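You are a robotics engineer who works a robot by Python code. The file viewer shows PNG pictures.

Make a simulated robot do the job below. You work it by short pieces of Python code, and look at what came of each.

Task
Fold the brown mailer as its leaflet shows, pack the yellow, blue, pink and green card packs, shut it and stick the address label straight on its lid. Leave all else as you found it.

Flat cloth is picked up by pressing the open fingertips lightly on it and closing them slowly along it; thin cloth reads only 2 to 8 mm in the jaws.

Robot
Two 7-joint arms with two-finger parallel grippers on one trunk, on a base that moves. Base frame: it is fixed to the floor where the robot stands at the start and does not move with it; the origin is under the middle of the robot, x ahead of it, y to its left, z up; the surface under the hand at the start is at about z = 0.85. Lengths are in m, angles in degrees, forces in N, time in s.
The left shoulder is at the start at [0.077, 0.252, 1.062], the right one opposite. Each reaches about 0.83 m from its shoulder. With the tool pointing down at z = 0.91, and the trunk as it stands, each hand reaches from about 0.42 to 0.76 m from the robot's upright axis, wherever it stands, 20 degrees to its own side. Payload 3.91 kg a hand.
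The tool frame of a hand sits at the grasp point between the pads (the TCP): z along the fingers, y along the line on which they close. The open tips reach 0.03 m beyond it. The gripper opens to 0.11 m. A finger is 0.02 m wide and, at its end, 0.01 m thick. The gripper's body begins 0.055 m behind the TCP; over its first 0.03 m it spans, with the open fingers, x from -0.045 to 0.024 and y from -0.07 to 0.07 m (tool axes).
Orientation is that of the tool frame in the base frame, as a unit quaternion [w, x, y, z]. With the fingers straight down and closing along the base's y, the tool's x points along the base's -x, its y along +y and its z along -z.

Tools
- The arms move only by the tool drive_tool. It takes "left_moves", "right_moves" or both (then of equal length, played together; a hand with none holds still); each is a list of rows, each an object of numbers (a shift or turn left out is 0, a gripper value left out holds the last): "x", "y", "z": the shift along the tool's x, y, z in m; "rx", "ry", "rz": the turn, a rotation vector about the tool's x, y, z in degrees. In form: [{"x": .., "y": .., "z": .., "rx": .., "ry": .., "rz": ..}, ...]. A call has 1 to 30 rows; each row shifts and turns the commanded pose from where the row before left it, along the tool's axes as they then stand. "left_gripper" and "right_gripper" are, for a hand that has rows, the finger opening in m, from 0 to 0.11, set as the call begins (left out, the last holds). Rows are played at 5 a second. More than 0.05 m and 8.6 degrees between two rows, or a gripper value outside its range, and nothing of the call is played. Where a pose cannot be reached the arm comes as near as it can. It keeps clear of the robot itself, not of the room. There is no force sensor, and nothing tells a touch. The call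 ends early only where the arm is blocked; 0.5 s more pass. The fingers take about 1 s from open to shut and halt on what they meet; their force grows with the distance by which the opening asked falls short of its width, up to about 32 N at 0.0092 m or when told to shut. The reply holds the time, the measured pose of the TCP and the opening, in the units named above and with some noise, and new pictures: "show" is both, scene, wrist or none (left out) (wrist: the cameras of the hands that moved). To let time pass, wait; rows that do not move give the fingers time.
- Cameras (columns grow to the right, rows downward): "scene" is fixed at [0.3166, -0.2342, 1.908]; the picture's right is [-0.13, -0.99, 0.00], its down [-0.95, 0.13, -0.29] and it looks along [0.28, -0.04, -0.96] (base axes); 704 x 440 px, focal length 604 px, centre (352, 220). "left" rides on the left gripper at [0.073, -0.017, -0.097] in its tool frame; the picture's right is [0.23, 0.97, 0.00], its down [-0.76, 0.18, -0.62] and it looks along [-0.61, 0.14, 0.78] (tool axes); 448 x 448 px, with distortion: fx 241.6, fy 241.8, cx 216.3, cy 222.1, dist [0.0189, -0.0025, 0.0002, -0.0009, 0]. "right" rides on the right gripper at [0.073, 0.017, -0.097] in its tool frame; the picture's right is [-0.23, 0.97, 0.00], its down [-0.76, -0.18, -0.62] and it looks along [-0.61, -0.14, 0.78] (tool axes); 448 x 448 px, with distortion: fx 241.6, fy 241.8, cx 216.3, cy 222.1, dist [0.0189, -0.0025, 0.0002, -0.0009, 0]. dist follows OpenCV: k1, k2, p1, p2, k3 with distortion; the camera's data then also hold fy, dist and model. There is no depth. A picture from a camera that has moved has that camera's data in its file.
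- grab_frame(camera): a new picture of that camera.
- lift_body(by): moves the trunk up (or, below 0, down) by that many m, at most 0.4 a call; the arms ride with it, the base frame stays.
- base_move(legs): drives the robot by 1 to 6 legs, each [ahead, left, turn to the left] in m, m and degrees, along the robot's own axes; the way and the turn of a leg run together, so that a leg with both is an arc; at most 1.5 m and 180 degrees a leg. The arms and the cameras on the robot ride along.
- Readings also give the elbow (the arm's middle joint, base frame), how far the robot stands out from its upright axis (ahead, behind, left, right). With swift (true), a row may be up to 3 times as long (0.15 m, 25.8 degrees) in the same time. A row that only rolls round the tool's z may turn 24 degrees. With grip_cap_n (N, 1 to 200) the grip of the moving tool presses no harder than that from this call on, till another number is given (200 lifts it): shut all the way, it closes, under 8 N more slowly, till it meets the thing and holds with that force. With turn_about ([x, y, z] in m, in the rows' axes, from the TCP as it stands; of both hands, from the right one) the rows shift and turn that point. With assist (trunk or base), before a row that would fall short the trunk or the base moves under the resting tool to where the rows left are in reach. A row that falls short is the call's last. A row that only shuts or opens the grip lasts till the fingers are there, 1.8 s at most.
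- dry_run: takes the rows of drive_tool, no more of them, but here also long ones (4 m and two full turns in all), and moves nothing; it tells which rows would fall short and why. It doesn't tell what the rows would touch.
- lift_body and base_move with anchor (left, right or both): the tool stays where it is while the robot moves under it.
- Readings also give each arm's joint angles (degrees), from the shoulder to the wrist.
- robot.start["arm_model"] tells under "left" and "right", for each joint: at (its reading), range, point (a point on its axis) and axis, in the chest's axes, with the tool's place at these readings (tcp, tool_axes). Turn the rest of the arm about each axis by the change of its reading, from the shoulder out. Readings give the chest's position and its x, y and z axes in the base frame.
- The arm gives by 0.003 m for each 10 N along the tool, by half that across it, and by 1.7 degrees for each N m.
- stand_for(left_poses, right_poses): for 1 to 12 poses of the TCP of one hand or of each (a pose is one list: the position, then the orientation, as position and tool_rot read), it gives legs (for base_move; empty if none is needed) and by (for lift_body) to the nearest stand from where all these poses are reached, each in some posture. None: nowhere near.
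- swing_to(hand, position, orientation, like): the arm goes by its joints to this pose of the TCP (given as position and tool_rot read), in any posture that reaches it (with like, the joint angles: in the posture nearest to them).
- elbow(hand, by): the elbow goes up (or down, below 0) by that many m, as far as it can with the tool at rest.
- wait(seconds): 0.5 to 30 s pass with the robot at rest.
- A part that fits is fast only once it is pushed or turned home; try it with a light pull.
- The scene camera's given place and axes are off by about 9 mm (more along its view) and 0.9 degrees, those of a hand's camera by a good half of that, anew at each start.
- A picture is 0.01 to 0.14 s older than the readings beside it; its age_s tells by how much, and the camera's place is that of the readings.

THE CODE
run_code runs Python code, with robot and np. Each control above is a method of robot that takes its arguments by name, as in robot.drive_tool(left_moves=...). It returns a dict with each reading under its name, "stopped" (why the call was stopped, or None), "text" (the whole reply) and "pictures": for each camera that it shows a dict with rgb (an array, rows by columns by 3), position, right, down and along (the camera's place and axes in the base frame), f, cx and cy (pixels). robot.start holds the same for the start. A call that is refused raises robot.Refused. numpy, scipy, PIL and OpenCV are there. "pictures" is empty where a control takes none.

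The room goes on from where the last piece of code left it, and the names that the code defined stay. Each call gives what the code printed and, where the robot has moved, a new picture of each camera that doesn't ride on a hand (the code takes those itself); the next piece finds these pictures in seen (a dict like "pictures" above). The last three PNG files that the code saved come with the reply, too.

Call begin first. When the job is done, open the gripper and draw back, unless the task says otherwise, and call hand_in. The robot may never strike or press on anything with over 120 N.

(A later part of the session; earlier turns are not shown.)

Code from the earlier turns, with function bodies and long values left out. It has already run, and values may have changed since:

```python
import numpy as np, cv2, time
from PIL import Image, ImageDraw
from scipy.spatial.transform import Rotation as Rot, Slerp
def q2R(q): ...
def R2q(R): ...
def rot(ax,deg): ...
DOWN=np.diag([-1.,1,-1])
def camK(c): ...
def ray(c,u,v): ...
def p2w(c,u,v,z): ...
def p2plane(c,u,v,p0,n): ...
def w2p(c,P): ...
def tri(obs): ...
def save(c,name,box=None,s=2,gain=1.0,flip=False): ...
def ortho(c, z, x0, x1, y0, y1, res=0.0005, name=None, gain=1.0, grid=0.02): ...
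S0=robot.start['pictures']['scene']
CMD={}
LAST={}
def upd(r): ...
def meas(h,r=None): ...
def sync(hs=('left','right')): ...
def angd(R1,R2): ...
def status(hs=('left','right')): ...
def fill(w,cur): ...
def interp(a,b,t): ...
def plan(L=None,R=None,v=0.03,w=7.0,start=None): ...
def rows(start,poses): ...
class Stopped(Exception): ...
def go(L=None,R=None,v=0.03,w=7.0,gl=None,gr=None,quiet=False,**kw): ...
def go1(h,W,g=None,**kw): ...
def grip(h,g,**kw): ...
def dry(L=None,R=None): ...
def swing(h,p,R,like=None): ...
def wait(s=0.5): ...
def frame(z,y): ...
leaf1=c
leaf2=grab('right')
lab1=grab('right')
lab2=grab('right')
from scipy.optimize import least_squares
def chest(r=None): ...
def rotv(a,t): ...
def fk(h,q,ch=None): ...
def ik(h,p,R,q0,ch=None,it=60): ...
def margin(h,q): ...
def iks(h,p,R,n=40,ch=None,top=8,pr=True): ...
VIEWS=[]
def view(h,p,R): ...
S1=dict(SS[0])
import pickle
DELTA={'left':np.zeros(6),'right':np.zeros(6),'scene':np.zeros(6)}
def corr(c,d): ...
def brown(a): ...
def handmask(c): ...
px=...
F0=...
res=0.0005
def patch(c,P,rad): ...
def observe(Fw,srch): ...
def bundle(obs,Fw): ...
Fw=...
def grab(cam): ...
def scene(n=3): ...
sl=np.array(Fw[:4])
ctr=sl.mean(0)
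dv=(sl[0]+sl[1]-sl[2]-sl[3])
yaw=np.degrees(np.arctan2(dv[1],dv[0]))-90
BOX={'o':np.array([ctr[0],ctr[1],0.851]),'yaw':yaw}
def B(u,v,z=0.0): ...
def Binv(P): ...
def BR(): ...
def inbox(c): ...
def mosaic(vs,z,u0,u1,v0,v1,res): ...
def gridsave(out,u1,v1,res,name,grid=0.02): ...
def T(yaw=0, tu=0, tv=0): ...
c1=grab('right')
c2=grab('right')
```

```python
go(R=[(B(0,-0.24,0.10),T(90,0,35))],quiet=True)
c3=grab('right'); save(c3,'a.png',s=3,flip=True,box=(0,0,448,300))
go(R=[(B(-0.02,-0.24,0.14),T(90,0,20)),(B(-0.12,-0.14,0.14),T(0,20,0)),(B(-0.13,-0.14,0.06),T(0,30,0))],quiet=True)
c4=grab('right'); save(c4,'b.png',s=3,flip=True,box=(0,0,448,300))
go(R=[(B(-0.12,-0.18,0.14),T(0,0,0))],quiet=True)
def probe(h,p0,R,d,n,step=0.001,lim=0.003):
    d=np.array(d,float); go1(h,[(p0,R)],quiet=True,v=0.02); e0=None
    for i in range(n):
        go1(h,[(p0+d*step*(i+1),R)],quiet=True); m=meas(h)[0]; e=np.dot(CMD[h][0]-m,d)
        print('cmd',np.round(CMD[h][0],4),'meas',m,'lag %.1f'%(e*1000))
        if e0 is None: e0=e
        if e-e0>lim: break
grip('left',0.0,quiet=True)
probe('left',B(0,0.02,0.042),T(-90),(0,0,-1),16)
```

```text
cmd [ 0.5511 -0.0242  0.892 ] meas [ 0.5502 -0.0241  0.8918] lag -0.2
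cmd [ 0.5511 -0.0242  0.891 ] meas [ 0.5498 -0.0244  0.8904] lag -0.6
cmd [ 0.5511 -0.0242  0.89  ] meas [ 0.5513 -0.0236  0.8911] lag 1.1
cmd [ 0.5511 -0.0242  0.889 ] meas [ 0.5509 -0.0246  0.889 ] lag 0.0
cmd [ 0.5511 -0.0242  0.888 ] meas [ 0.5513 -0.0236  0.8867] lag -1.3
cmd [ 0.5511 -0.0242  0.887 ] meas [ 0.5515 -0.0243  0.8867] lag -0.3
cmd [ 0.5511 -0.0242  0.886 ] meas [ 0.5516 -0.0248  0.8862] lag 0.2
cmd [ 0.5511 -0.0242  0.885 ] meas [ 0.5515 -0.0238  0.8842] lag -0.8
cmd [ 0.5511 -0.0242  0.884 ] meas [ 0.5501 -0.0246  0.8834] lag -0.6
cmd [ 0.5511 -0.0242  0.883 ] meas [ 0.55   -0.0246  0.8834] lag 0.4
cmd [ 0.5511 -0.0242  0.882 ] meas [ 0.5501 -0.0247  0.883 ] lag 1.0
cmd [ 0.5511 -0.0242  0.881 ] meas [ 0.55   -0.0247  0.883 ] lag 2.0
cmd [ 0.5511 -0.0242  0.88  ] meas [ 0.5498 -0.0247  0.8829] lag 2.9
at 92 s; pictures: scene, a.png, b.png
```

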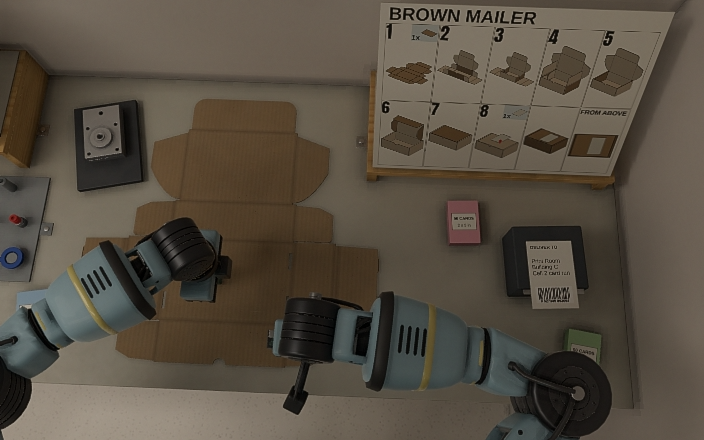

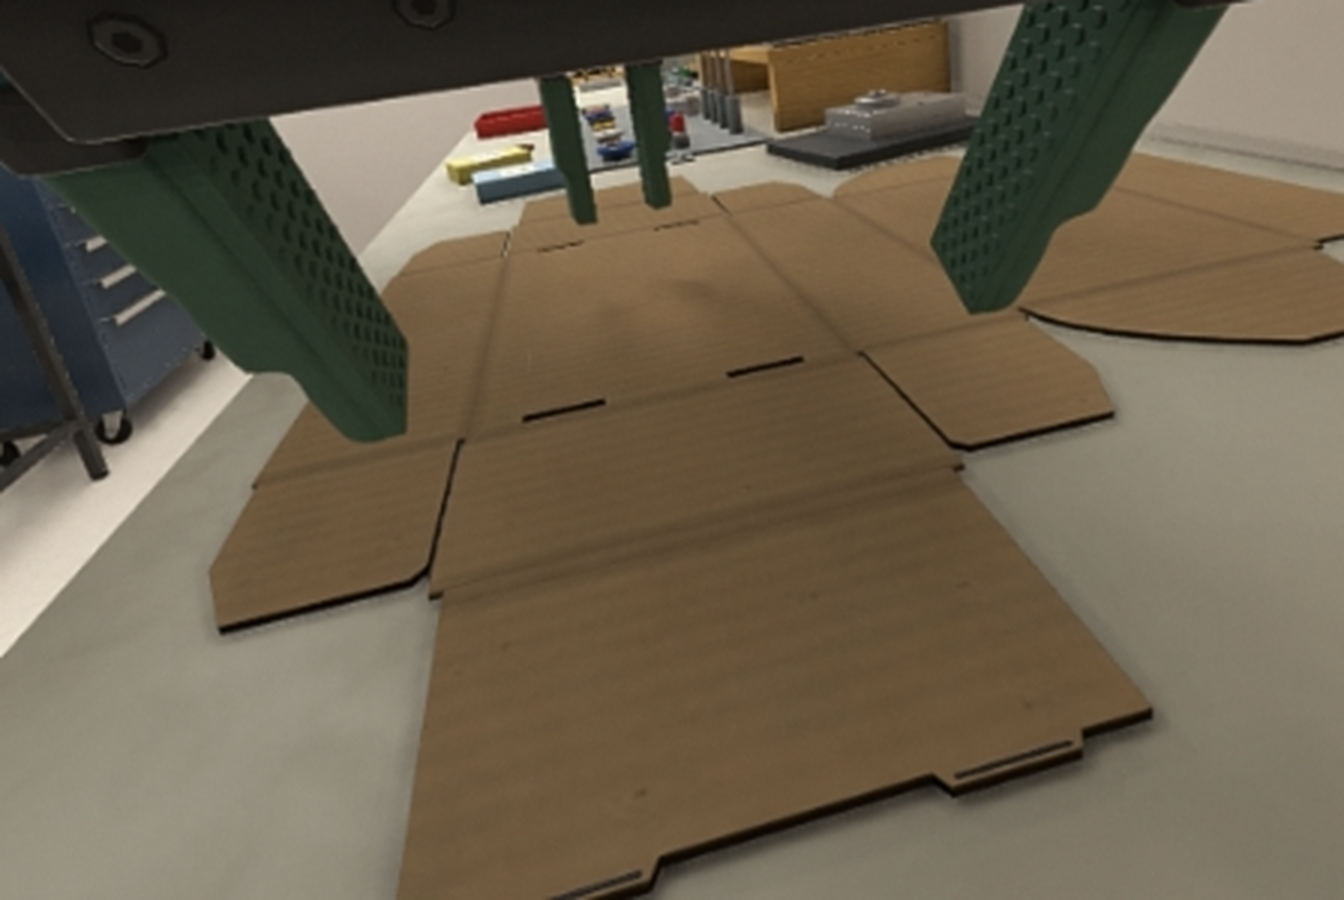

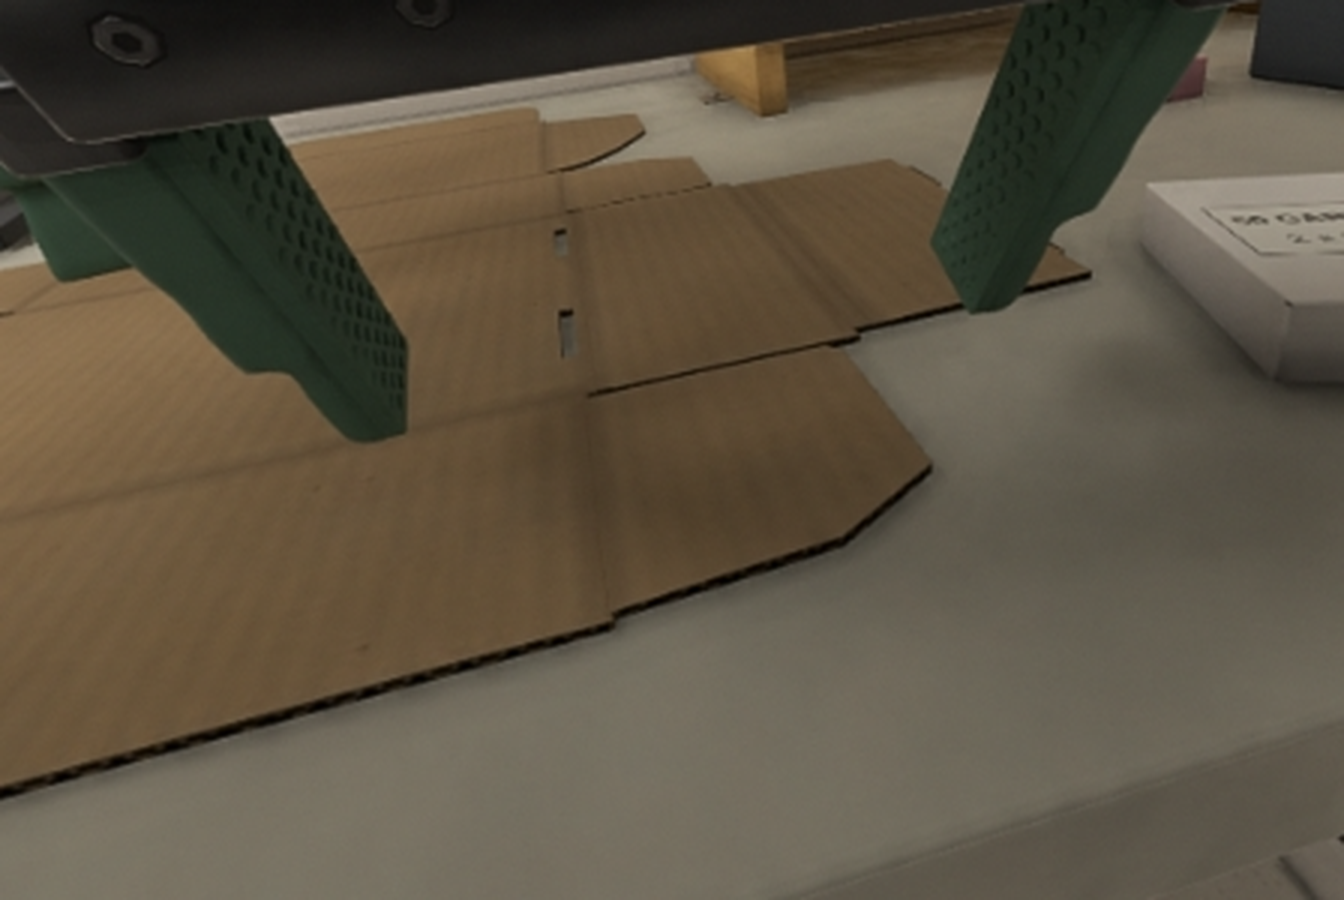

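```python
def at(P,R,off): return (np.array(P,float)-R@np.array(off,float),R)
def low(R,w):
    # lowest fingertip corner below the TCP (negative number)
    return min((R@np.array([sx*0.009,sy*(w/2+k),0.03]))[2] for sx in(-1,1) for sy in(-1,1) for k in(0,0.008))
def descend(h,maxd=0.02,lim=0.0025,step=0.001,d=(0,0,-1),pr=True):
    d=np.array(d,float); p0,R=CMD[h]
    for i in range(int(round(maxd/step))):
        go1(h,[(p0+d*step*(i+1),R)],quiet=True); e=np.dot(CMD[h][0]-meas(h)[0],d)
        if e>lim: break
    if pr: print(h,'contact' if e>lim else 'NO contact','meas',meas(h)[0],'lag %.1f'%(e*1000),'low tip z',round(meas(h)[0][2]+low(meas(h)[1],LAST[h+'_width']),4))
    return meas(h)[0]
def look(h,name,s=2.5,box=(0,0,448,300)):
    c=grab(h); save(c,name,s=s,flip=True,box=box); return c
go(L=[(B(0,0.02,0.06),T(-90))],quiet=True)
RL=T(-90,0,-30)
go(L=[at(B(0.03,0.03,0.025),RL,(0,0,0.03))],gl=0.05)
go(L=[at(B(0.03,0.03,0.011),RL,(0,0,0.03))],quiet=True)
descend('left',lim=0.004)
RR=T(90,2.5,0); print(RR)
near=np.array([0,0.055*np.sign(-(BR().T@RR)[0,1]),0.03]); print(near)
go(R=[at(B(-0.155,-0.10,0.10),RR,near),at(B(-0.155,-0.04,0.03),RR,near),at(B(-0.155,-0.04,0.006),RR,near)])
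descend('right',lim=0.002)
c=look('right','a.png'); c=look('left','b.png')
```

```text
L p [ 0.584  -0.0054  0.9021] err mm [-0.9 -0.8  0.1] rot [-0.1 -0.  -0.2] w 0.0505 q [98, 13, -78, 63, 97, -72, -56] el [0.38 0.3  1.08]
left contact meas [ 0.5847 -0.0051  0.8838] lag 4.8 low tip z 0.8532
[[-0.1685 -0.9848  0.043 ]
 [-0.9857  0.1683 -0.0073]
 [-0.     -0.0436 -0.999 ]]
[0.    0.055 0.03 ]
R p [ 0.4405 -0.0657  0.8913] err mm [-0.6  0.6  1.9] rot [ 0.2  0.3 -0. ] w 0.1102 q [104, 25, -92, 107, 77, -86, 2] el [ 0.37 -0.37  1.1 ]
right contact meas [ 0.4405 -0.0652  0.8808] lag 2.4 low tip z 0.849
at 108 s; pictures: scene, a.png, b.png
```

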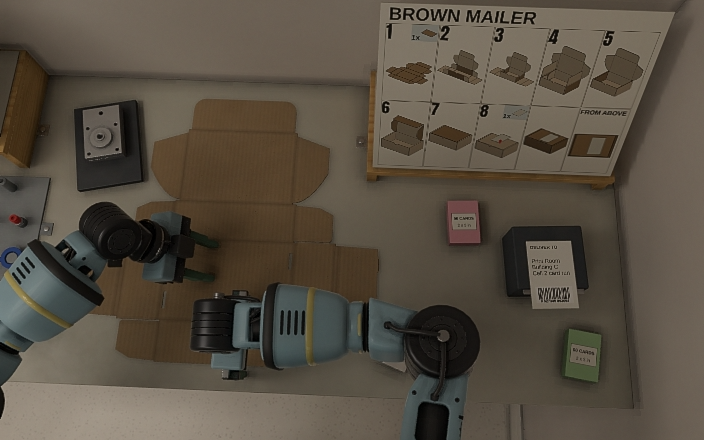

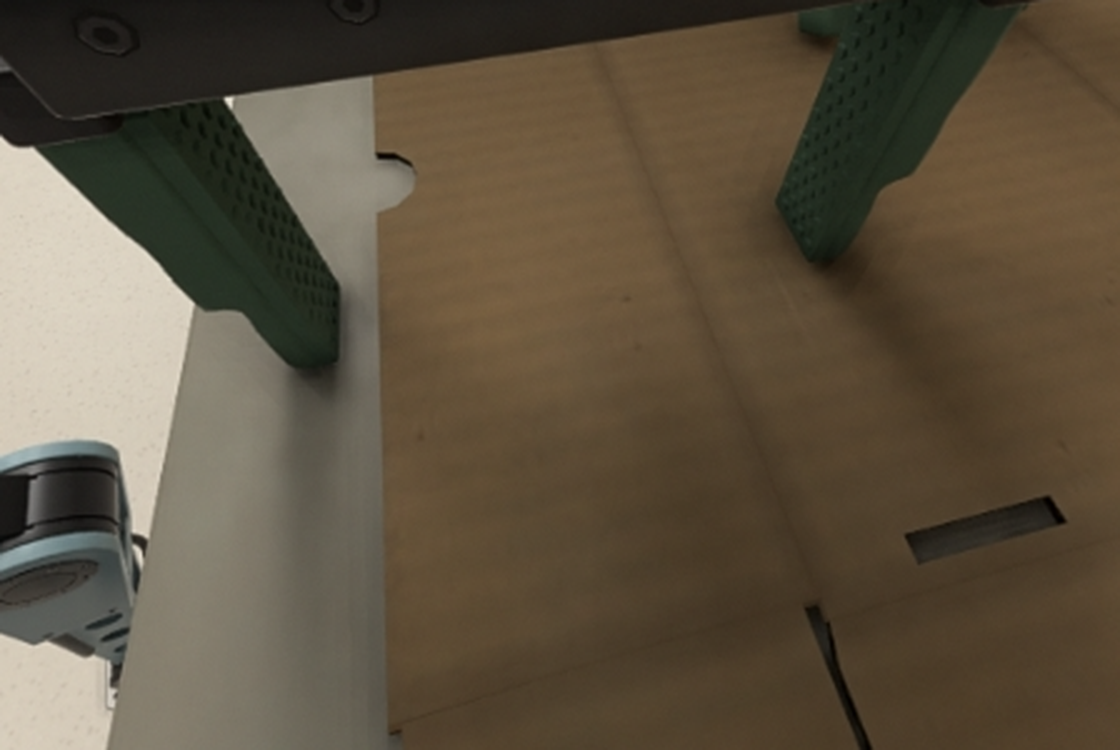

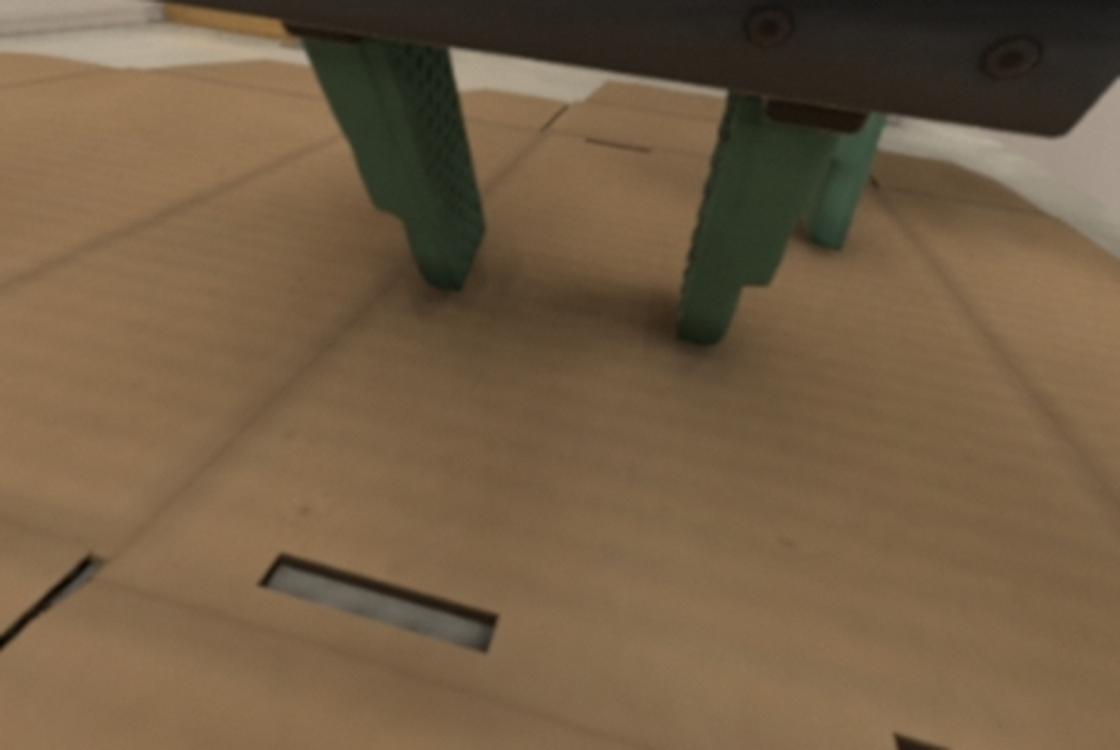

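```python
BOX['o'][2]=0.850
def tips(h):
    p,R=meas(h); w=LAST[h+'_width']
    print(h,'tips (box mm)',[np.round(Binv(p+R@np.array([0,s*w/2,0.03]))*1000,1) for s in(1,-1)])
status(); tips('right'); tips('left')
go(R=[at(B(-0.155,-0.04,-0.0015),RR,near)]); tips('right')
go(R=[at(B(-0.147,-0.04,-0.0015),RR,near)],v=0.003); tips('right')
go(R=[at(B(-0.144,-0.04,-0.0015),RR,near)],v=0.002); tips('right'); tips('left')
c=look('right','a.png')
```

```text
L p [ 0.5846 -0.0051  0.8838] err mm [-0.3 -0.5  4.8] rot [-0.3 -0.3 -0.1] w 0.0505 q [96, 13, -78, 62, 96, -70, -57] el [0.37 0.3  1.07]
R p [ 0.4405 -0.0652  0.8808] err mm [-0.6  1.1  2.4] rot [0.4 0.8 0.1] w 0.1102 q [102, 25, -92, 106, 76, -86, 2] el [ 0.36 -0.36  1.1 ]
right tips (box mm) [array([-156.3,  -38.9,   -0.7]), array([-46.2, -38.8,   2.4])]
left tips (box mm) [array([55.2, 29.3,  8. ]), array([ 4.7, 29.4,  7.8])]
R p [ 0.4404 -0.0651  0.8809] err mm [-0.7  1.2  0. ] rot [0.3 0.8 0. ] w 0.1101 q [104, 25, -93, 106, 77, -85, 2] el [ 0.36 -0.36  1.1 ]
right tips (box mm) [array([-156.4,  -38.9,   -0.6]), array([-46.3, -38.8,   2.5])]
R p [ 0.4484 -0.0672  0.8816] err mm [-0.6  0.4  0.7] rot [ 0.4  0.8 -0.1] w 0.1102 q [104, 25, -93, 105, 77, -85, 1] el [ 0.36 -0.36  1.1 ]
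right tips (box mm) [array([-148.2,  -39.4,   -0. ]), array([-38. , -39.7,   3.2])]
R p [ 0.4497 -0.0672  0.8815] err mm [-2.2  0.9  0.6] rot [0.2 0.8 0. ] w 0.1102 q [104, 25, -93, 105, 77, -85, 0] el [ 0.37 -0.36  1.1 ]
right tips (box mm) [array([-146.9,  -39.5,   -0.1]), array([-36.7, -39.4,   3.2])]
left tips (box mm) [array([55.1, 29.3,  8.1]), array([ 4.6, 29.5,  7.9])]
at 110 s; pictures: scene, a.png
```

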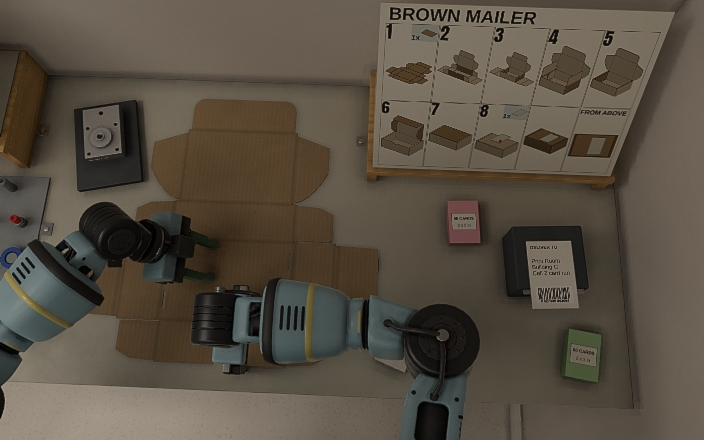

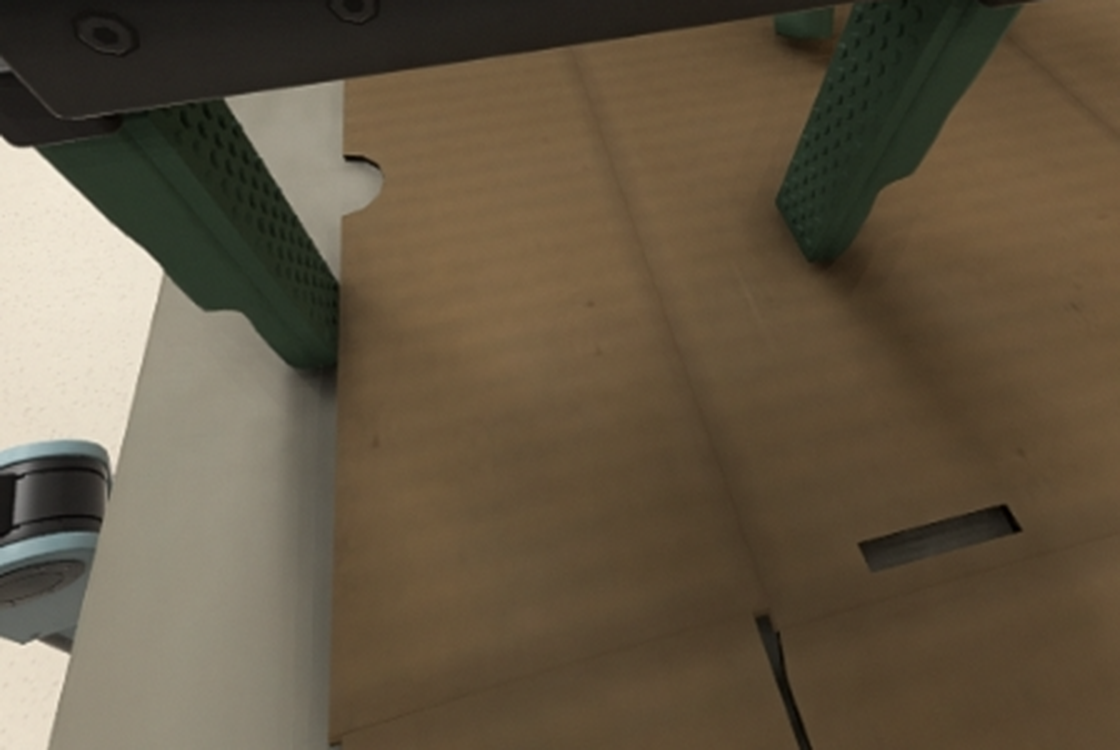

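```python
def arcF(th,r,dz=-0.001,v=-0.04): 
    t=np.radians(th); return B(-0.074-r*np.cos(t),v,dz+r*np.sin(t))
go(R=[at(B(-0.143,-0.04,-0.0015),RR,near)]+[at(arcF(t,0.069,-0.0015),RR,near) for t in (2,4,7,10,14,18,22,26,30,35)]); tips('right'); tips('left')
c=look('right','a.png'); c=look('left','b.png')
```

```text
R p [ 0.4648 -0.0716  0.9197] err mm [-0.4 -1.2 -0.7] rot [ 0.2  0.3 -0. ] w 0.1102 q [107, 25, -90, 104, 80, -88, -1] el [ 0.37 -0.37  1.12]
right tips (box mm) [array([-131. ,  -41.1,   37.6]), array([-20.9, -41.2,  41.8])]
left tips (box mm) [array([55.4, 29.8,  7.9]), array([ 5.4, 29.8,  7.8])]
at 112 s; pictures: scene, a.png, b.png
```

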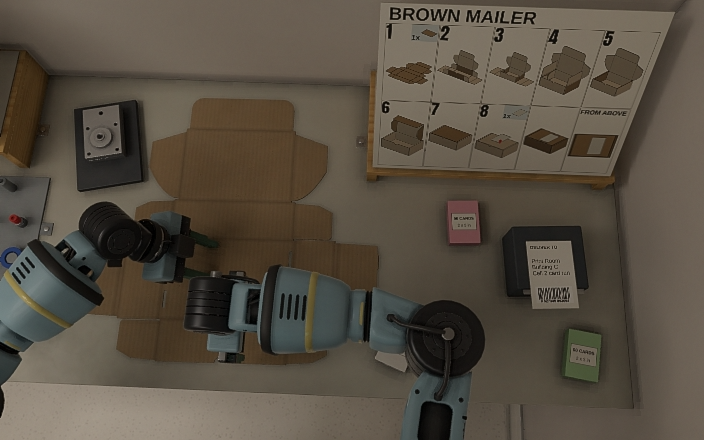

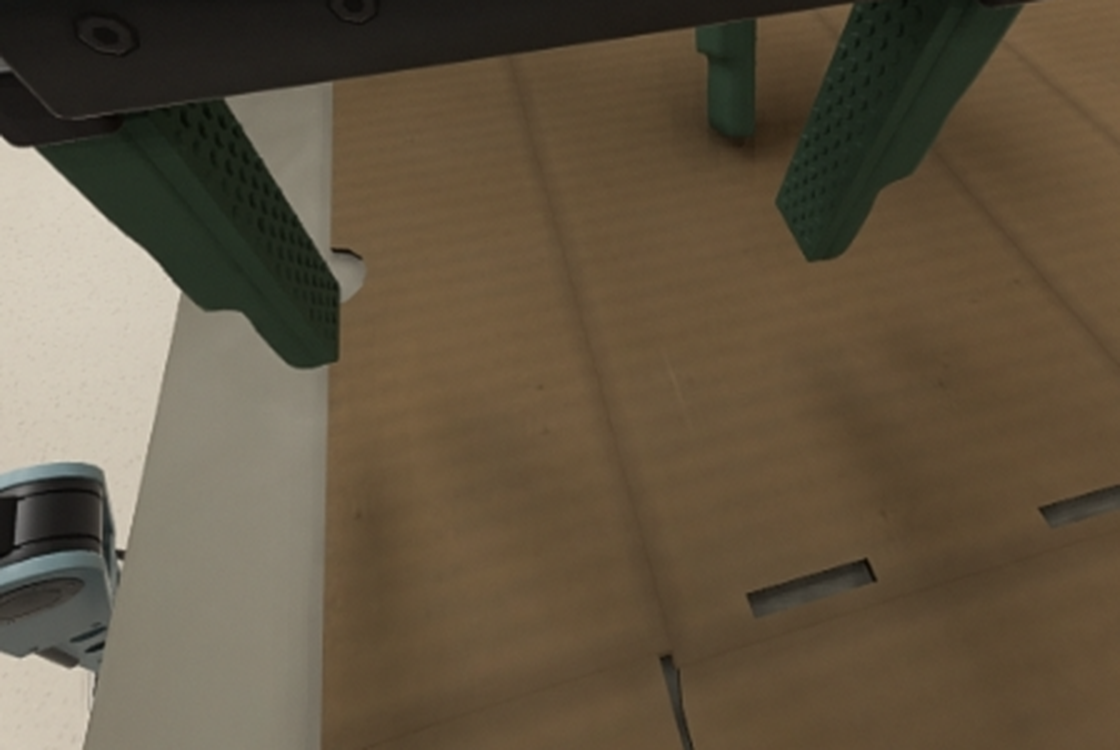

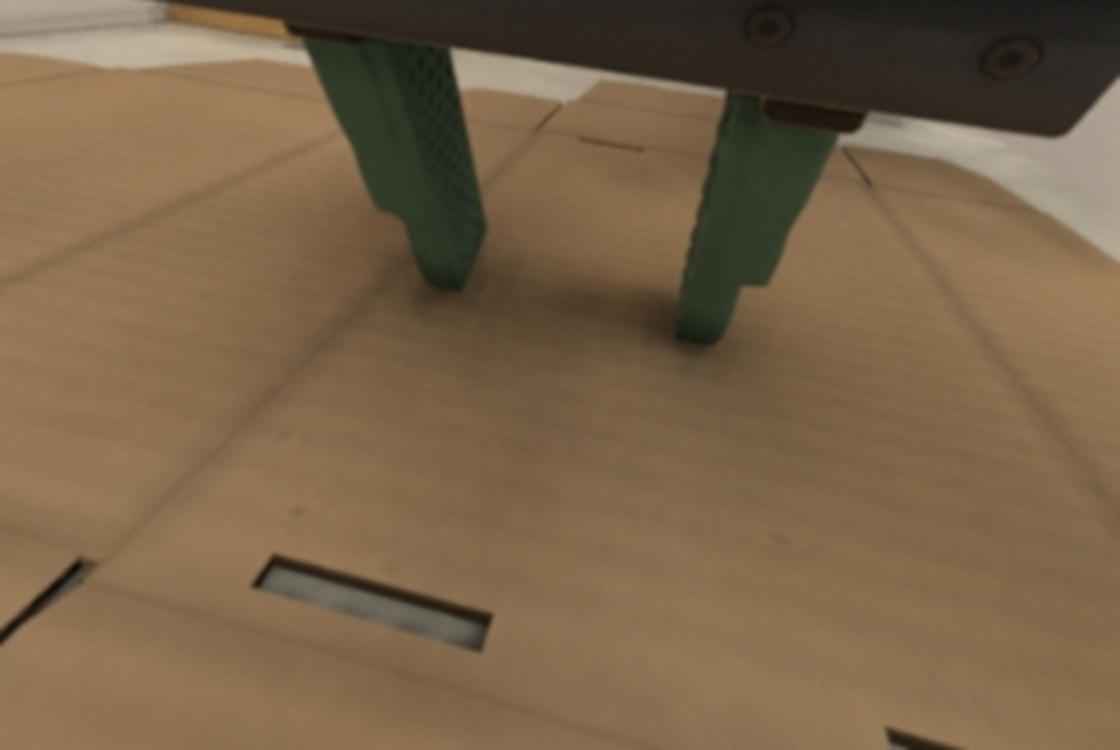

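```python
lib4=r'''
def mir(P): return [(u,-v) for u,v in P]
_ear=[(77,112),(145,112),(141,160),(128,182),(80,182),(77,178)]
_wing=[(150,104.5),(285,104.5),(262,168),(210,168),(185,152),(165,134),(154,119)]
_inner=[(-71,195),(71,195),(68,266),(53,266),(52,269),(28,269),(26,266),(-26,266),(-28,269),(-52,269),(-53,266),(-68,266)]
PAN={'base':(None,None,None,[(-74,-115),(74,-115),(74,115),(-74,115)]),
'F':('base',(-74,0),(0,1,0),[(-74,-112),(-146.5,-112),(-146.5,-11),(-136,-4),(-136,4),(-146.5,11),(-146.5,112),(-74,112)]),
'K':('base',(74,0),(0,-1,0),[(74,-112),(146.5,-112),(146.5,112),(74,112)]),
'FL':('F',(0,112),(1,0,0),[(-u,v) for u,v in _ear]),'FR':('F',(0,-112),(-1,0,0),[(-u,-v) for u,v in _ear]),
'KL':('K',(0,112),(1,0,0),_ear),'KR':('K',(0,-112),(-1,0,0),mir(_ear)),
'lid':('K',(146.5,0),(0,-1,0),[(146.5,-104.5),(291,-104.5),(291,104.5),(146.5,104.5)]),
'WL':('lid',(0,104.5),(1,0,0),_wing),'WR':('lid',(0,-104.5),(-1,0,0),mir(_wing)),
'tuck':('lid',(291,0),(0,-1,0),[(291,-100),(340,-100),(353,-95),(358,-82),(358,82),(353,95),(340,100),(291,100)]),
'SL':('base',(0,115),(1,0,0),[(-75,115),(75,115),(75,189),(-75,189)]),'SR':('base',(0,-115),(-1,0,0),[(-75,-115),(75,-115),(75,-189),(-75,-189)]),
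'TL':('SL',(0,189),(1,0,0),[(-71,189),(71,189),(71,195),(-71,195)]),'TR':('SR',(0,-189),(-1,0,0),[(-71,-189),(71,-189),(71,-195),(-71,-195)]),
'IL':('TL',(0,195),(1,0,0),_inner),'IR':('TR',(0,-195),(-1,0,0),mir(_inner))}
ANG={k:0.0 for k in PAN}
def pframe(n,A=None):
    A=A or ANG; par,h,ax,_=PAN[n]
    if par is None: return np.eye(3),np.array([0,0,0.0013])
    R,t=pframe(par,A); h=np.array([h[0],h[1],0])/1000; Ri=rot(ax,A[n]); return R@Ri,t+R@(h-Ri@h)
def pp(n,u,v,w=0,A=None):
    R,t=pframe(n,A); return R@np.array([u,v,w])/1000+t
def PW(n,u,v,w=0,A=None): return B(*pp(n,u,v,w,A))
SLOTS=[[(su*24,sv*106.5),(su*55,sv*106.5),(su*55,sv*111.5),(su*24,sv*111.5)] for su in(1,-1) for sv in(1,-1)]
def overlay(c,name,box=None,s=2.5,gain=None,flip=None,only=None,pts=None):
    sc=c['rgb'].shape[1]>500
    if gain is None: gain=1.6 if sc else 1.15
    if flip is None: flip=False
    box=box or ((40,60,440,400) if sc else (0,0,448,300))
    im=Image.fromarray(np.clip(c['rgb']*float(gain),0,255).astype(np.uint8)).crop(box); im=im.resize((int(im.width*s),int(im.height*s)),Image.LANCZOS); D=ImageDraw.Draw(im)
    def pl(P,col):
        P=np.array(P); 
        for a,b in zip(P,np.roll(P,-1,0)):
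            Q=np.linspace(a,b,max(2,int(np.linalg.norm(a-b)/0.004))); d=Q-c['position']
            ok=(d@c['along'])/np.linalg.norm(d,axis=1)>0.55
            if ok.sum()<1: continue
            for x,y in (w2p(c,Q[ok])+0.5-box[:2])*s: D.ellipse([x-0.8,y-0.8,x+0.8,y+0.8],fill=col)
    for n in (only if only is not None else PAN):
        pl([PW(n,u,v,1) for u,v in PAN[n][3]],(0,255,255) if n in('base','lid','FL','FR','KL','KR','IL','IR') else (255,0,255))
        if n=='base':
            for S in SLOTS: pl([PW('base',u,v,1) for u,v in S],(255,255,0))
    for P in pts or []:
        x,y=(w2p(c,P)[0]+0.5-box[:2])*s; D.ellipse([x-3,y-3,x+3,y+3],outline=(255,0,0))
    if flip: im=im.rotate(180)
    im.save(name); OV[name]=(c,box,s,flip,im.size)
OV={}
def px(name,x,y):
    c,box,s,flip,sz=OV[name]
    if flip: x,y=sz[0]-x,sz[1]-y
    return c,x/s+box[0]-0.5,y/s+box[1]-0.5
def fitm(obs,free,pose=False):
    # obs: (picture name, x, y, panel, u, v)
    O=[(px(n,x,y),p,u,v) for n,x,y,p,u,v in obs]; o0=BOX['o'].copy(); y0=BOX['yaw']
    def f(x):
        for k,a in zip(free,x): ANG[k]=a
        if pose: BOX['o']=o0+np.array([x[-3],x[-2],0])/1000; BOX['yaw']=y0+x[-1]
        return np.ravel([w2p(c,PW(p,u,v,0.5))[0]-(a,b) for (c,a,b),p,u,v in O])
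    s=least_squares(f,[ANG[k] for k in free]+([0,0,0] if pose else []),diff_step=None); f(s.x)
    print({k:round(float(ANG[k]),1) for k in free},BOX,'res',np.round(s.fun,1))
'''
open('lib4.py','w').write(lib4); exec(lib4)
BOX0={'o':BOX['o'].copy(),'yaw':BOX['yaw']}
REF=ortho(inbox(corr(S1,DELTA['scene'])),0.003,-0.17,0.37,-0.30,0.30,0.001)
def locate(c,feats,srch=0.015,thr=0.8,rad=0.018,upd_=True):
    A=[];Q=[]
    for u,v in feats:
        i,j=int(round((0.37-u)/0.001)),int(round((0.30-v)/0.001)); k=int(rad*1000)
        Tm=cv2.resize(brown(REF[i-k:i+k+1,j-k:j+k+1]),None,fx=2,fy=2,interpolation=cv2.INTER_CUBIC)
        u,v=0.37-i*0.001,0.30-j*0.001; r=rad+srch
        I=cv2.resize(brown(ortho(inbox(c),0.003,u-r-1e-6,u+r,v-r-1e-6,v+r,0.001)),None,fx=2,fy=2,interpolation=cv2.INTER_CUBIC)
        m=cv2.matchTemplate(cv2.GaussianBlur(I,(0,0),1.2),cv2.GaussianBlur(Tm,(0,0),1.2),cv2.TM_CCOEFF_NORMED); _,mx,_,loc=cv2.minMaxLoc(m); o=(np.array(m.shape)-1)/2
        if mx>thr: A.append((u,v)); Q.append((u-(loc[1]-o[0])*0.0005,v-(loc[0]-o[1])*0.0005))
    A=np.array(A);Q=np.array(Q)
    if len(A)<2: print('too few',len(A)); return
    a=A-A.mean(0);q=Q-Q.mean(0); th=np.arctan2((a[:,0]*q[:,1]-a[:,1]*q[:,0]).sum(),(a*q).sum()); R2=rot('z',np.degrees(th))[:2,:2]; t=Q.mean(0)-R2@A.mean(0)
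    print('n',len(A),'shift mm',np.round(t*1000,1),'turn',round(np.degrees(th),2),'res',np.round(np.linalg.norm(A@R2.T+t-Q,axis=1)*1000,1))
    if upd_: BOX['o']=B(t[0],t[1],0); BOX['yaw']+=np.degrees(th)
FS=[(su*0.04,sv*0.109) for su in(1,-1) for sv in(1,-1)]
FSIDE=[(su*0.068,sv*0.266) for su in(1,-1) for sv in(1,-1)]
FLID=[(0.262,0.168),(0.262,-0.168),(0.289,0.103),(0.289,-0.103)]
go(R=[at(B(-0.14,-0.06,0.08),RR,near),at(B(-0.14,-0.25,0.14),RR,near)],quiet=True)
go(L=[(CMD['left'][0]+[0,0,0.03],None),(B(0,0.25,0.15),T(-90))],quiet=True)
s=scene(); locate(s,FS+FSIDE+FLID); overlay(s,'a.png',s=3)
```

```text
n 11 shift mm [2.1 0.1] turn 0.74 res [0.3 0.2 0.3 0.6 0.3 0.5 0.3 0.  0.3 0.3 0.2]
at 117 s; pictures: scene, a.png
```

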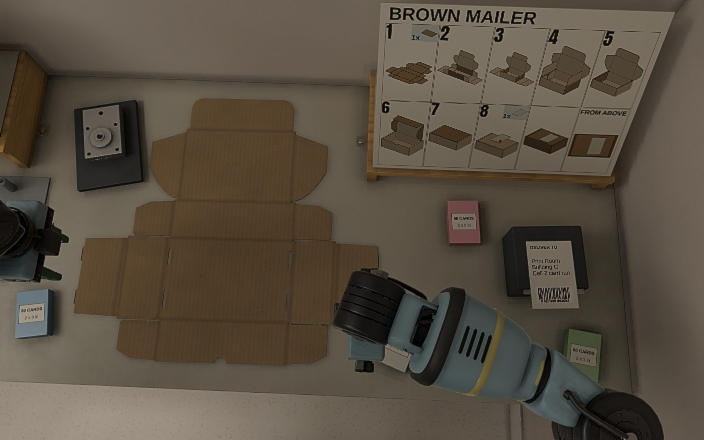

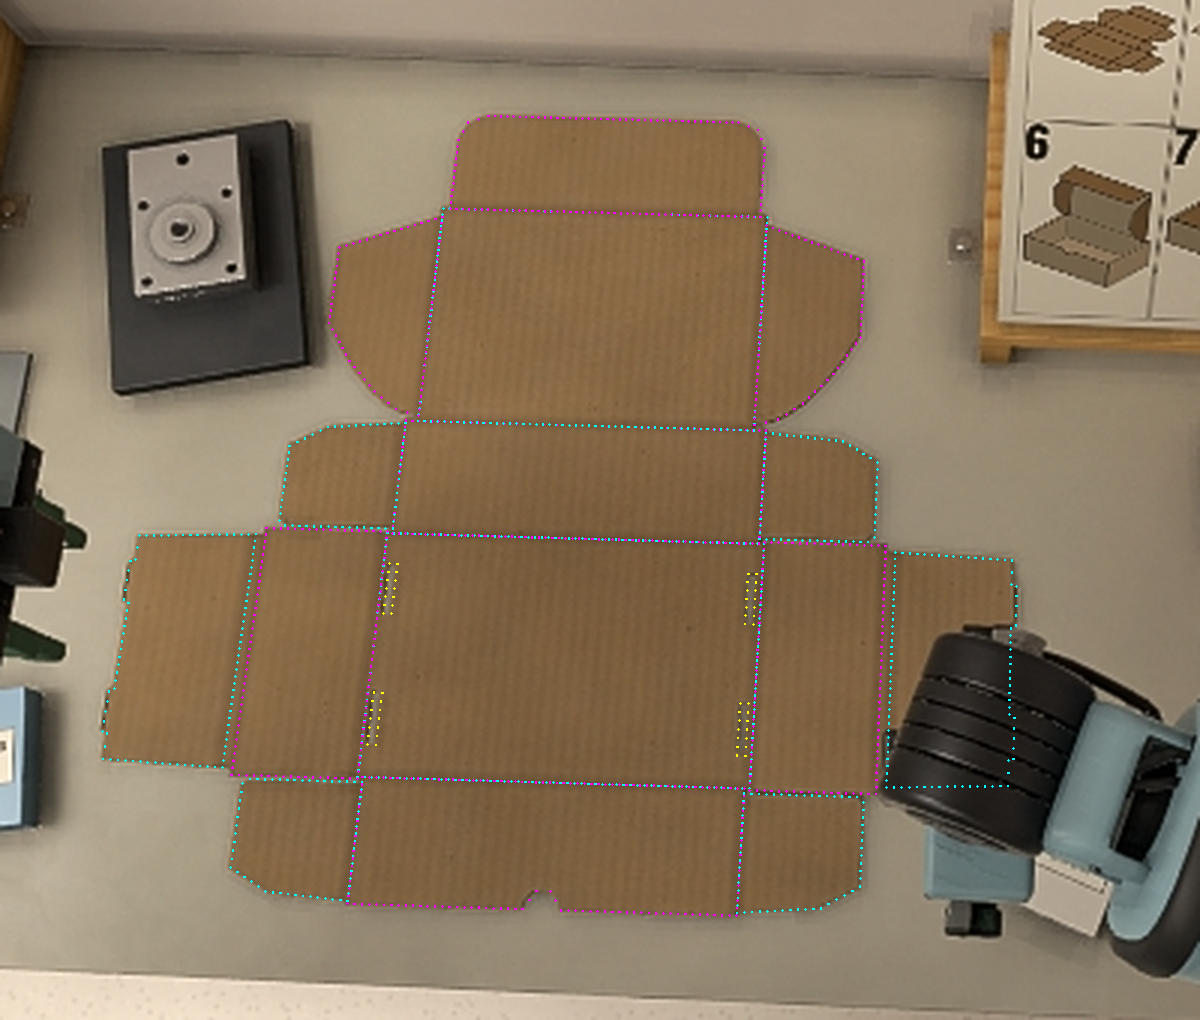

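```python
RL=T(-180,-10,0)
go(L=[(B(0.045,0.10,0.15),T(-179)),at(B(0.045,-0.02,0.05),RL,(0,0,0.03)),at(B(0.045,-0.02,0.008),RL,(0,0,0.03))],gl=0.11)
descend('left',lim=0.007)
wR=0.07; RR=T(90,3.5,0); near=np.array([0,wR/2,0.03])
go(R=[at(B(-0.155,-0.12,0.08),RR,near),at(B(-0.155,-0.025,0.03),RR,near),at(B(-0.155,-0.025,0.004),RR,near)],gr=wR)
descend('right',lim=0.002); tips('right')
c=look('right','a.png')
```

```text
L p [ 0.6002 -0.0371  0.9492] err mm [ 3.9 34.6 61.7] rot [-0.6 -2.9  0. ] w 0.1103 q [111, -15, -87, 25, 89, -94, -149] el [0.37 0.14 1.15]
left contact meas [ 0.6005 -0.0392  0.9478] lag 61.3 low tip z 0.9167
R p [ 0.4248 -0.0491  0.885 ] err mm [-0.7  0.8 -1.1] rot [ 0.1  0.5 -0.2] w 0.0701 q [103, 22, -93, 109, 75, -87, 6] el [ 0.37 -0.35  1.1 ]
right contact meas [ 0.426  -0.0503  0.8824] lag 2.3 low tip z 0.8502
right tips (box mm) [array([-154.8,  -25.2,    0.6]), array([-84.9, -25.5,   4.3])]
at 127 s; pictures: scene, a.png
```

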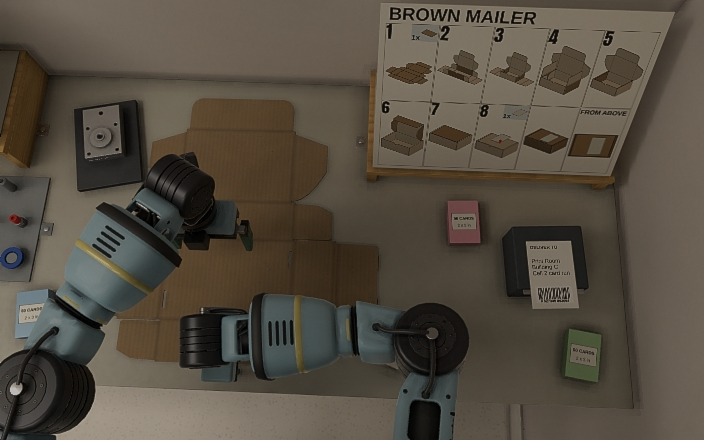

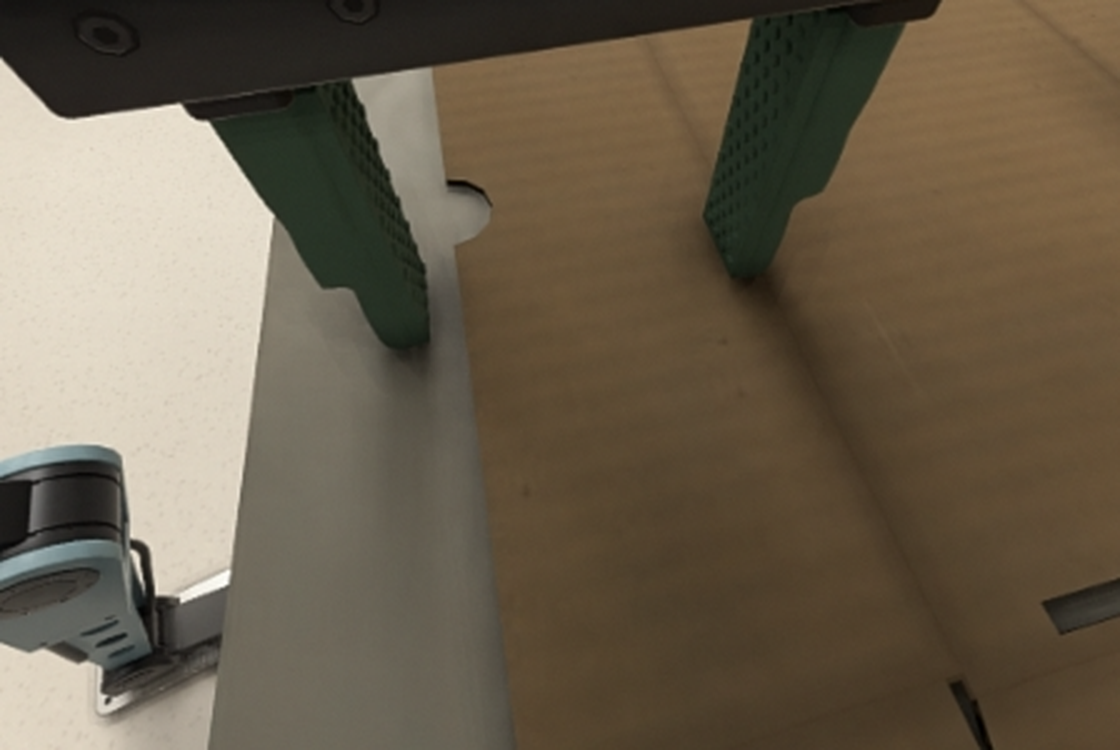

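```python
sync(['left'])
r=go(L=[(CMD['left'][0]+[-0.04,0.06,0.04],None)]); print(r['text'][:200])
sync(['left'])
go(L=[(B(-0.02,0.12,0.16),T(-150)),(B(-0.03,0.22,0.18),T(-90))])
go(R=[(CMD['right'][0]+[0,0,0.08],None),(B(-0.16,-0.25,0.16),T(90)),(B(-0.22,-0.32,0.16),T(90))],gr=0.11)
c=look('right','a.png',box=(0,0,448,448),s=2)
```

```text
L p [0.5601 0.0188 0.9895] err mm [-0.1 -1.9  1.6] rot [ 0.  -0.   0.1] w 0.1103 q [113, 6, -86, 63, 93, -98, -132] el [0.39 0.26 1.16]
time: 127.8
left_position: [0.5601, 0.0188, 0.9895]
left_tool_rot: [-0.003, 0.995, -0.077, -0.059]
left_width: 0.1103
left_joint angles: [113.1, 6.2, -86.0, 63.2, 92.7, -97.5, -131.5]
left_elbow: [0.3
L p [0.5529 0.1802 1.029 ] err mm [-1.6  2.4 -1. ] rot [0.3 0.2 0.4] w 0.1103 q [118, 33, -86, 87, 93, -97, -44] el [0.35 0.41 1.18]
R p [ 0.303  -0.3082  1.0101] err mm [20.3 17.8  0.1] rot [0.2 0.1 0. ] w 0.1103 q [112, 79, -78, 144, 97, -96, -16] el [ 0.15 -0.58  1.16]
at 134 s; pictures: scene, a.png
```

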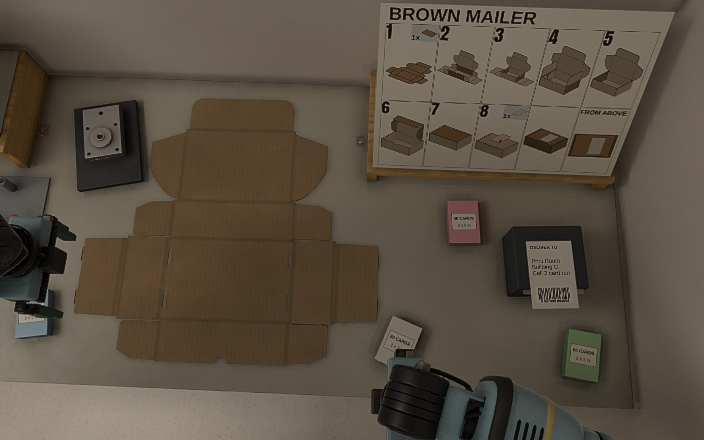

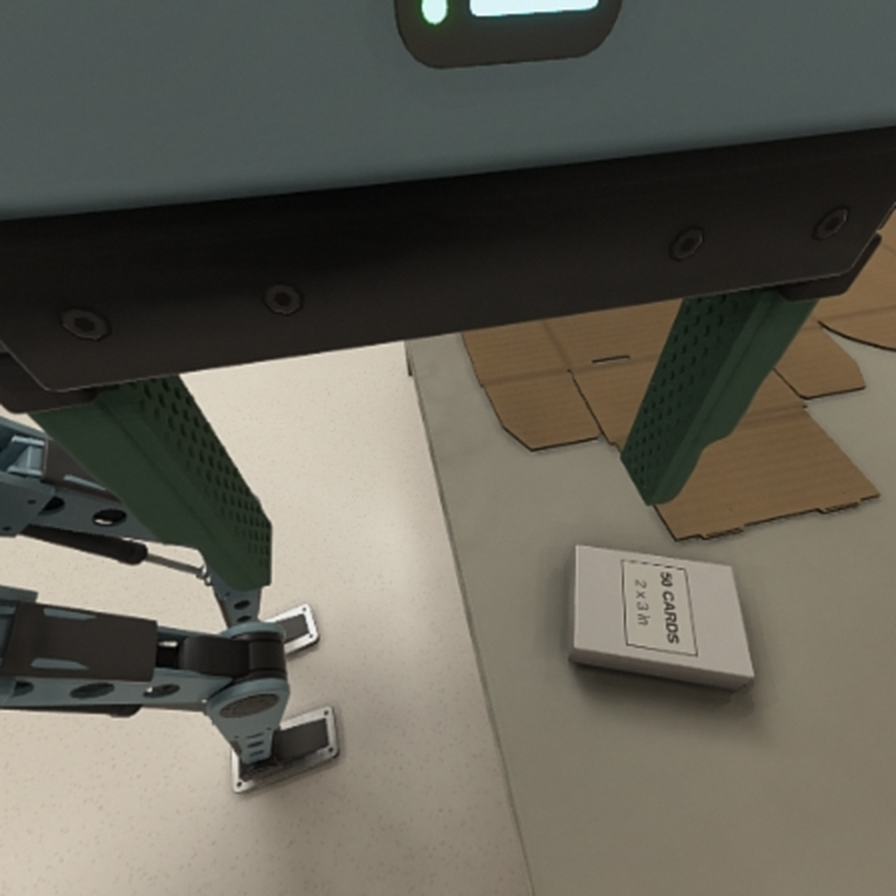

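```python
sync()
_go=go
def go(L=None,R=None,v=0.03,w=7.0,gl=None,gr=None,quiet=False,check=True,tol=0.014,**kw):
    if check:
        P=plan(L,R,v=5,w=170); n=len(next(iter(P.values())))
        far=max(max(np.linalg.norm(p[0]-CMD[h][0]),angd(p[1],CMD[h][1])/300) for h in P for p in P[h])
        if far>0.012:
            if n>30:
                idx=np.unique(np.linspace(0,n-1,30).round().astype(int)); P={h:[P[h][i] for i in idx] for h in P}
            t=robot.dry_run(**{h+'_moves':rows(CMD[h],P[h]) for h in P})['text']
            if 'every row is in reach' not in t: print(t); raise Stopped('dry run')
    r=_go(L,R,v,w,gl,gr,quiet,**kw)
    for h,W in (('left',L),('right',R)):
        if W is not None and (np.linalg.norm(meas(h)[0]-CMD[h][0])>tol or angd(meas(h)[1],CMD[h][1])>6):
            print(r['text'][:300]); status([h]); raise Stopped('far from aim')
    return r
go(R=[(B(-0.08,-0.26,0.18),T(90))])
x,y,hd=LAST['robot x, y, heading']
tg=B(-0.50,0,0); d=rot('z',-hd)@(tg-np.array([x,y,0]))
r=upd(robot.base_move(legs=[[float(d[0]),float(d[1]),float(BOX['yaw']-hd)]])); sync(); print(r['text'])
```

```text
R p [ 0.4295 -0.2888  1.0287] err mm [-0.8 -0.3 -1.3] rot [-0.3  0.5 -0.4] w 0.1103 q [117, 61, -81, 118, 96, -99, -23] el [ 0.24 -0.53  1.17]
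time: 137.1
left_position: [0.6357, 0.1218, 1.0282]
left_tool_rot: [-0.003, 0.808, 0.589, 0.0]
left_width: 0.1103
left_joint angles: [118.6, 33.3, -85.6, 87.4, 93.1, -97.1, -44.5]
left_elbow: [0.4743, 0.3784, 1.1807]
right_position: [0.4372, -0.3234, 1.0292]
right_tool_rot: [-0.004, -0.584, 0.811, 0.001]
right_width: 0.1103
right_joint angles: [116.7, 61.3, -81.3, 118.4, 96.1, -99.1, -23.0]
right_elbow: [0.2138, -0.5302, 1.168]
trunk travel left (down, up): [-0.42, 0.094]
robot x, y, heading: [0.0587, 0.0281, -9.2]
stands out: [0.625, 0.282, 0.48, 0.599]
chest position: [0.0999, 0.0249, 1.1664]
chest axes: [[0.8972, -0.1439, -0.4175], [0.1582, 0.9874, -0.0003], [0.4123, -0.0658, 0.9087]]
at 137 s; pictures: scene
```

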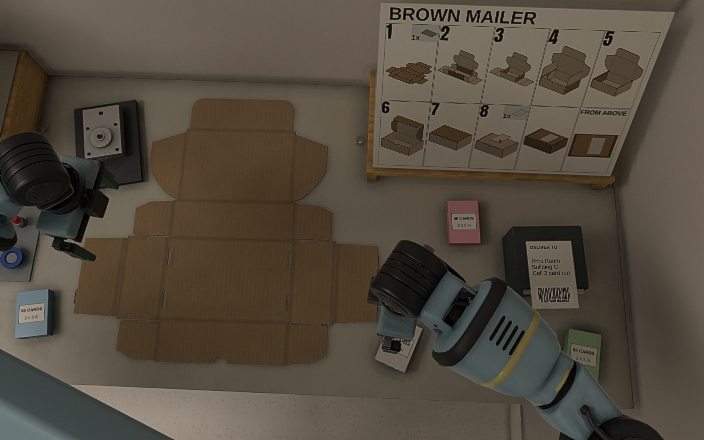

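```python
go(L=[(B(0.0,0.12,0.18),T(-100))],quiet=True); wait()
locate(grab('left'),FS+FSIDE,upd_=False,thr=0.7)
RL=T(-179,-8,0)
go(L=[(B(0.03,0.06,0.15),T(-179)),at(B(0.045,0.0,0.05),RL,(0,0,0.03)),at(B(0.045,0.0,0.008),RL,(0,0,0.03))],gl=0.11)
descend('left',lim=0.007); tips('left')
wR=0.07; RR=T(90,3.5,0); near=np.array([0,wR/2,0.03])
go(R=[at(B(-0.155,-0.14,0.08),RR,near),at(B(-0.155,-0.025,0.03),RR,near),at(B(-0.155,-0.025,0.004),RR,near)],gr=wR)
descend('right',lim=0.002); tips('right')
c=grab('right'); overlay(c,'a.png',flip=True)
```

```text
n 4 shift mm [-0.4 -1.9] turn -0.08 res [0.5 2.6 0.4 2.5]
L p [ 0.5961 -0.0516  0.8875] err mm [-2.3  0.2 -0.2] rot [ 0.2 -0.1 -0.4] w 0.1103 q [106, 5, -90, 64, 89, -89, -120] el [0.49 0.22 1.11]
left contact meas [ 0.597  -0.0512  0.8853] lag 8.6 low tip z 0.8543
left tips (box mm) [array([ 44.4, -54.6,   5.6]), array([42.8, 55.3,  5.6])]
R p [ 0.425  -0.0505  0.8871] err mm [-0.5 -0.6  1. ] rot [-0.1 -0.1 -0. ] w 0.0698 q [103, 19, -94, 116, 74, -89, 8] el [ 0.38 -0.35  1.09]
right contact meas [ 0.4254 -0.0503  0.8853] lag 2.2 low tip z 0.8527
right tips (box mm) [array([-154.9,  -25.5,    3.2]), array([-85.3, -25.5,   7.5])]
at 152 s; pictures: scene, a.png
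```

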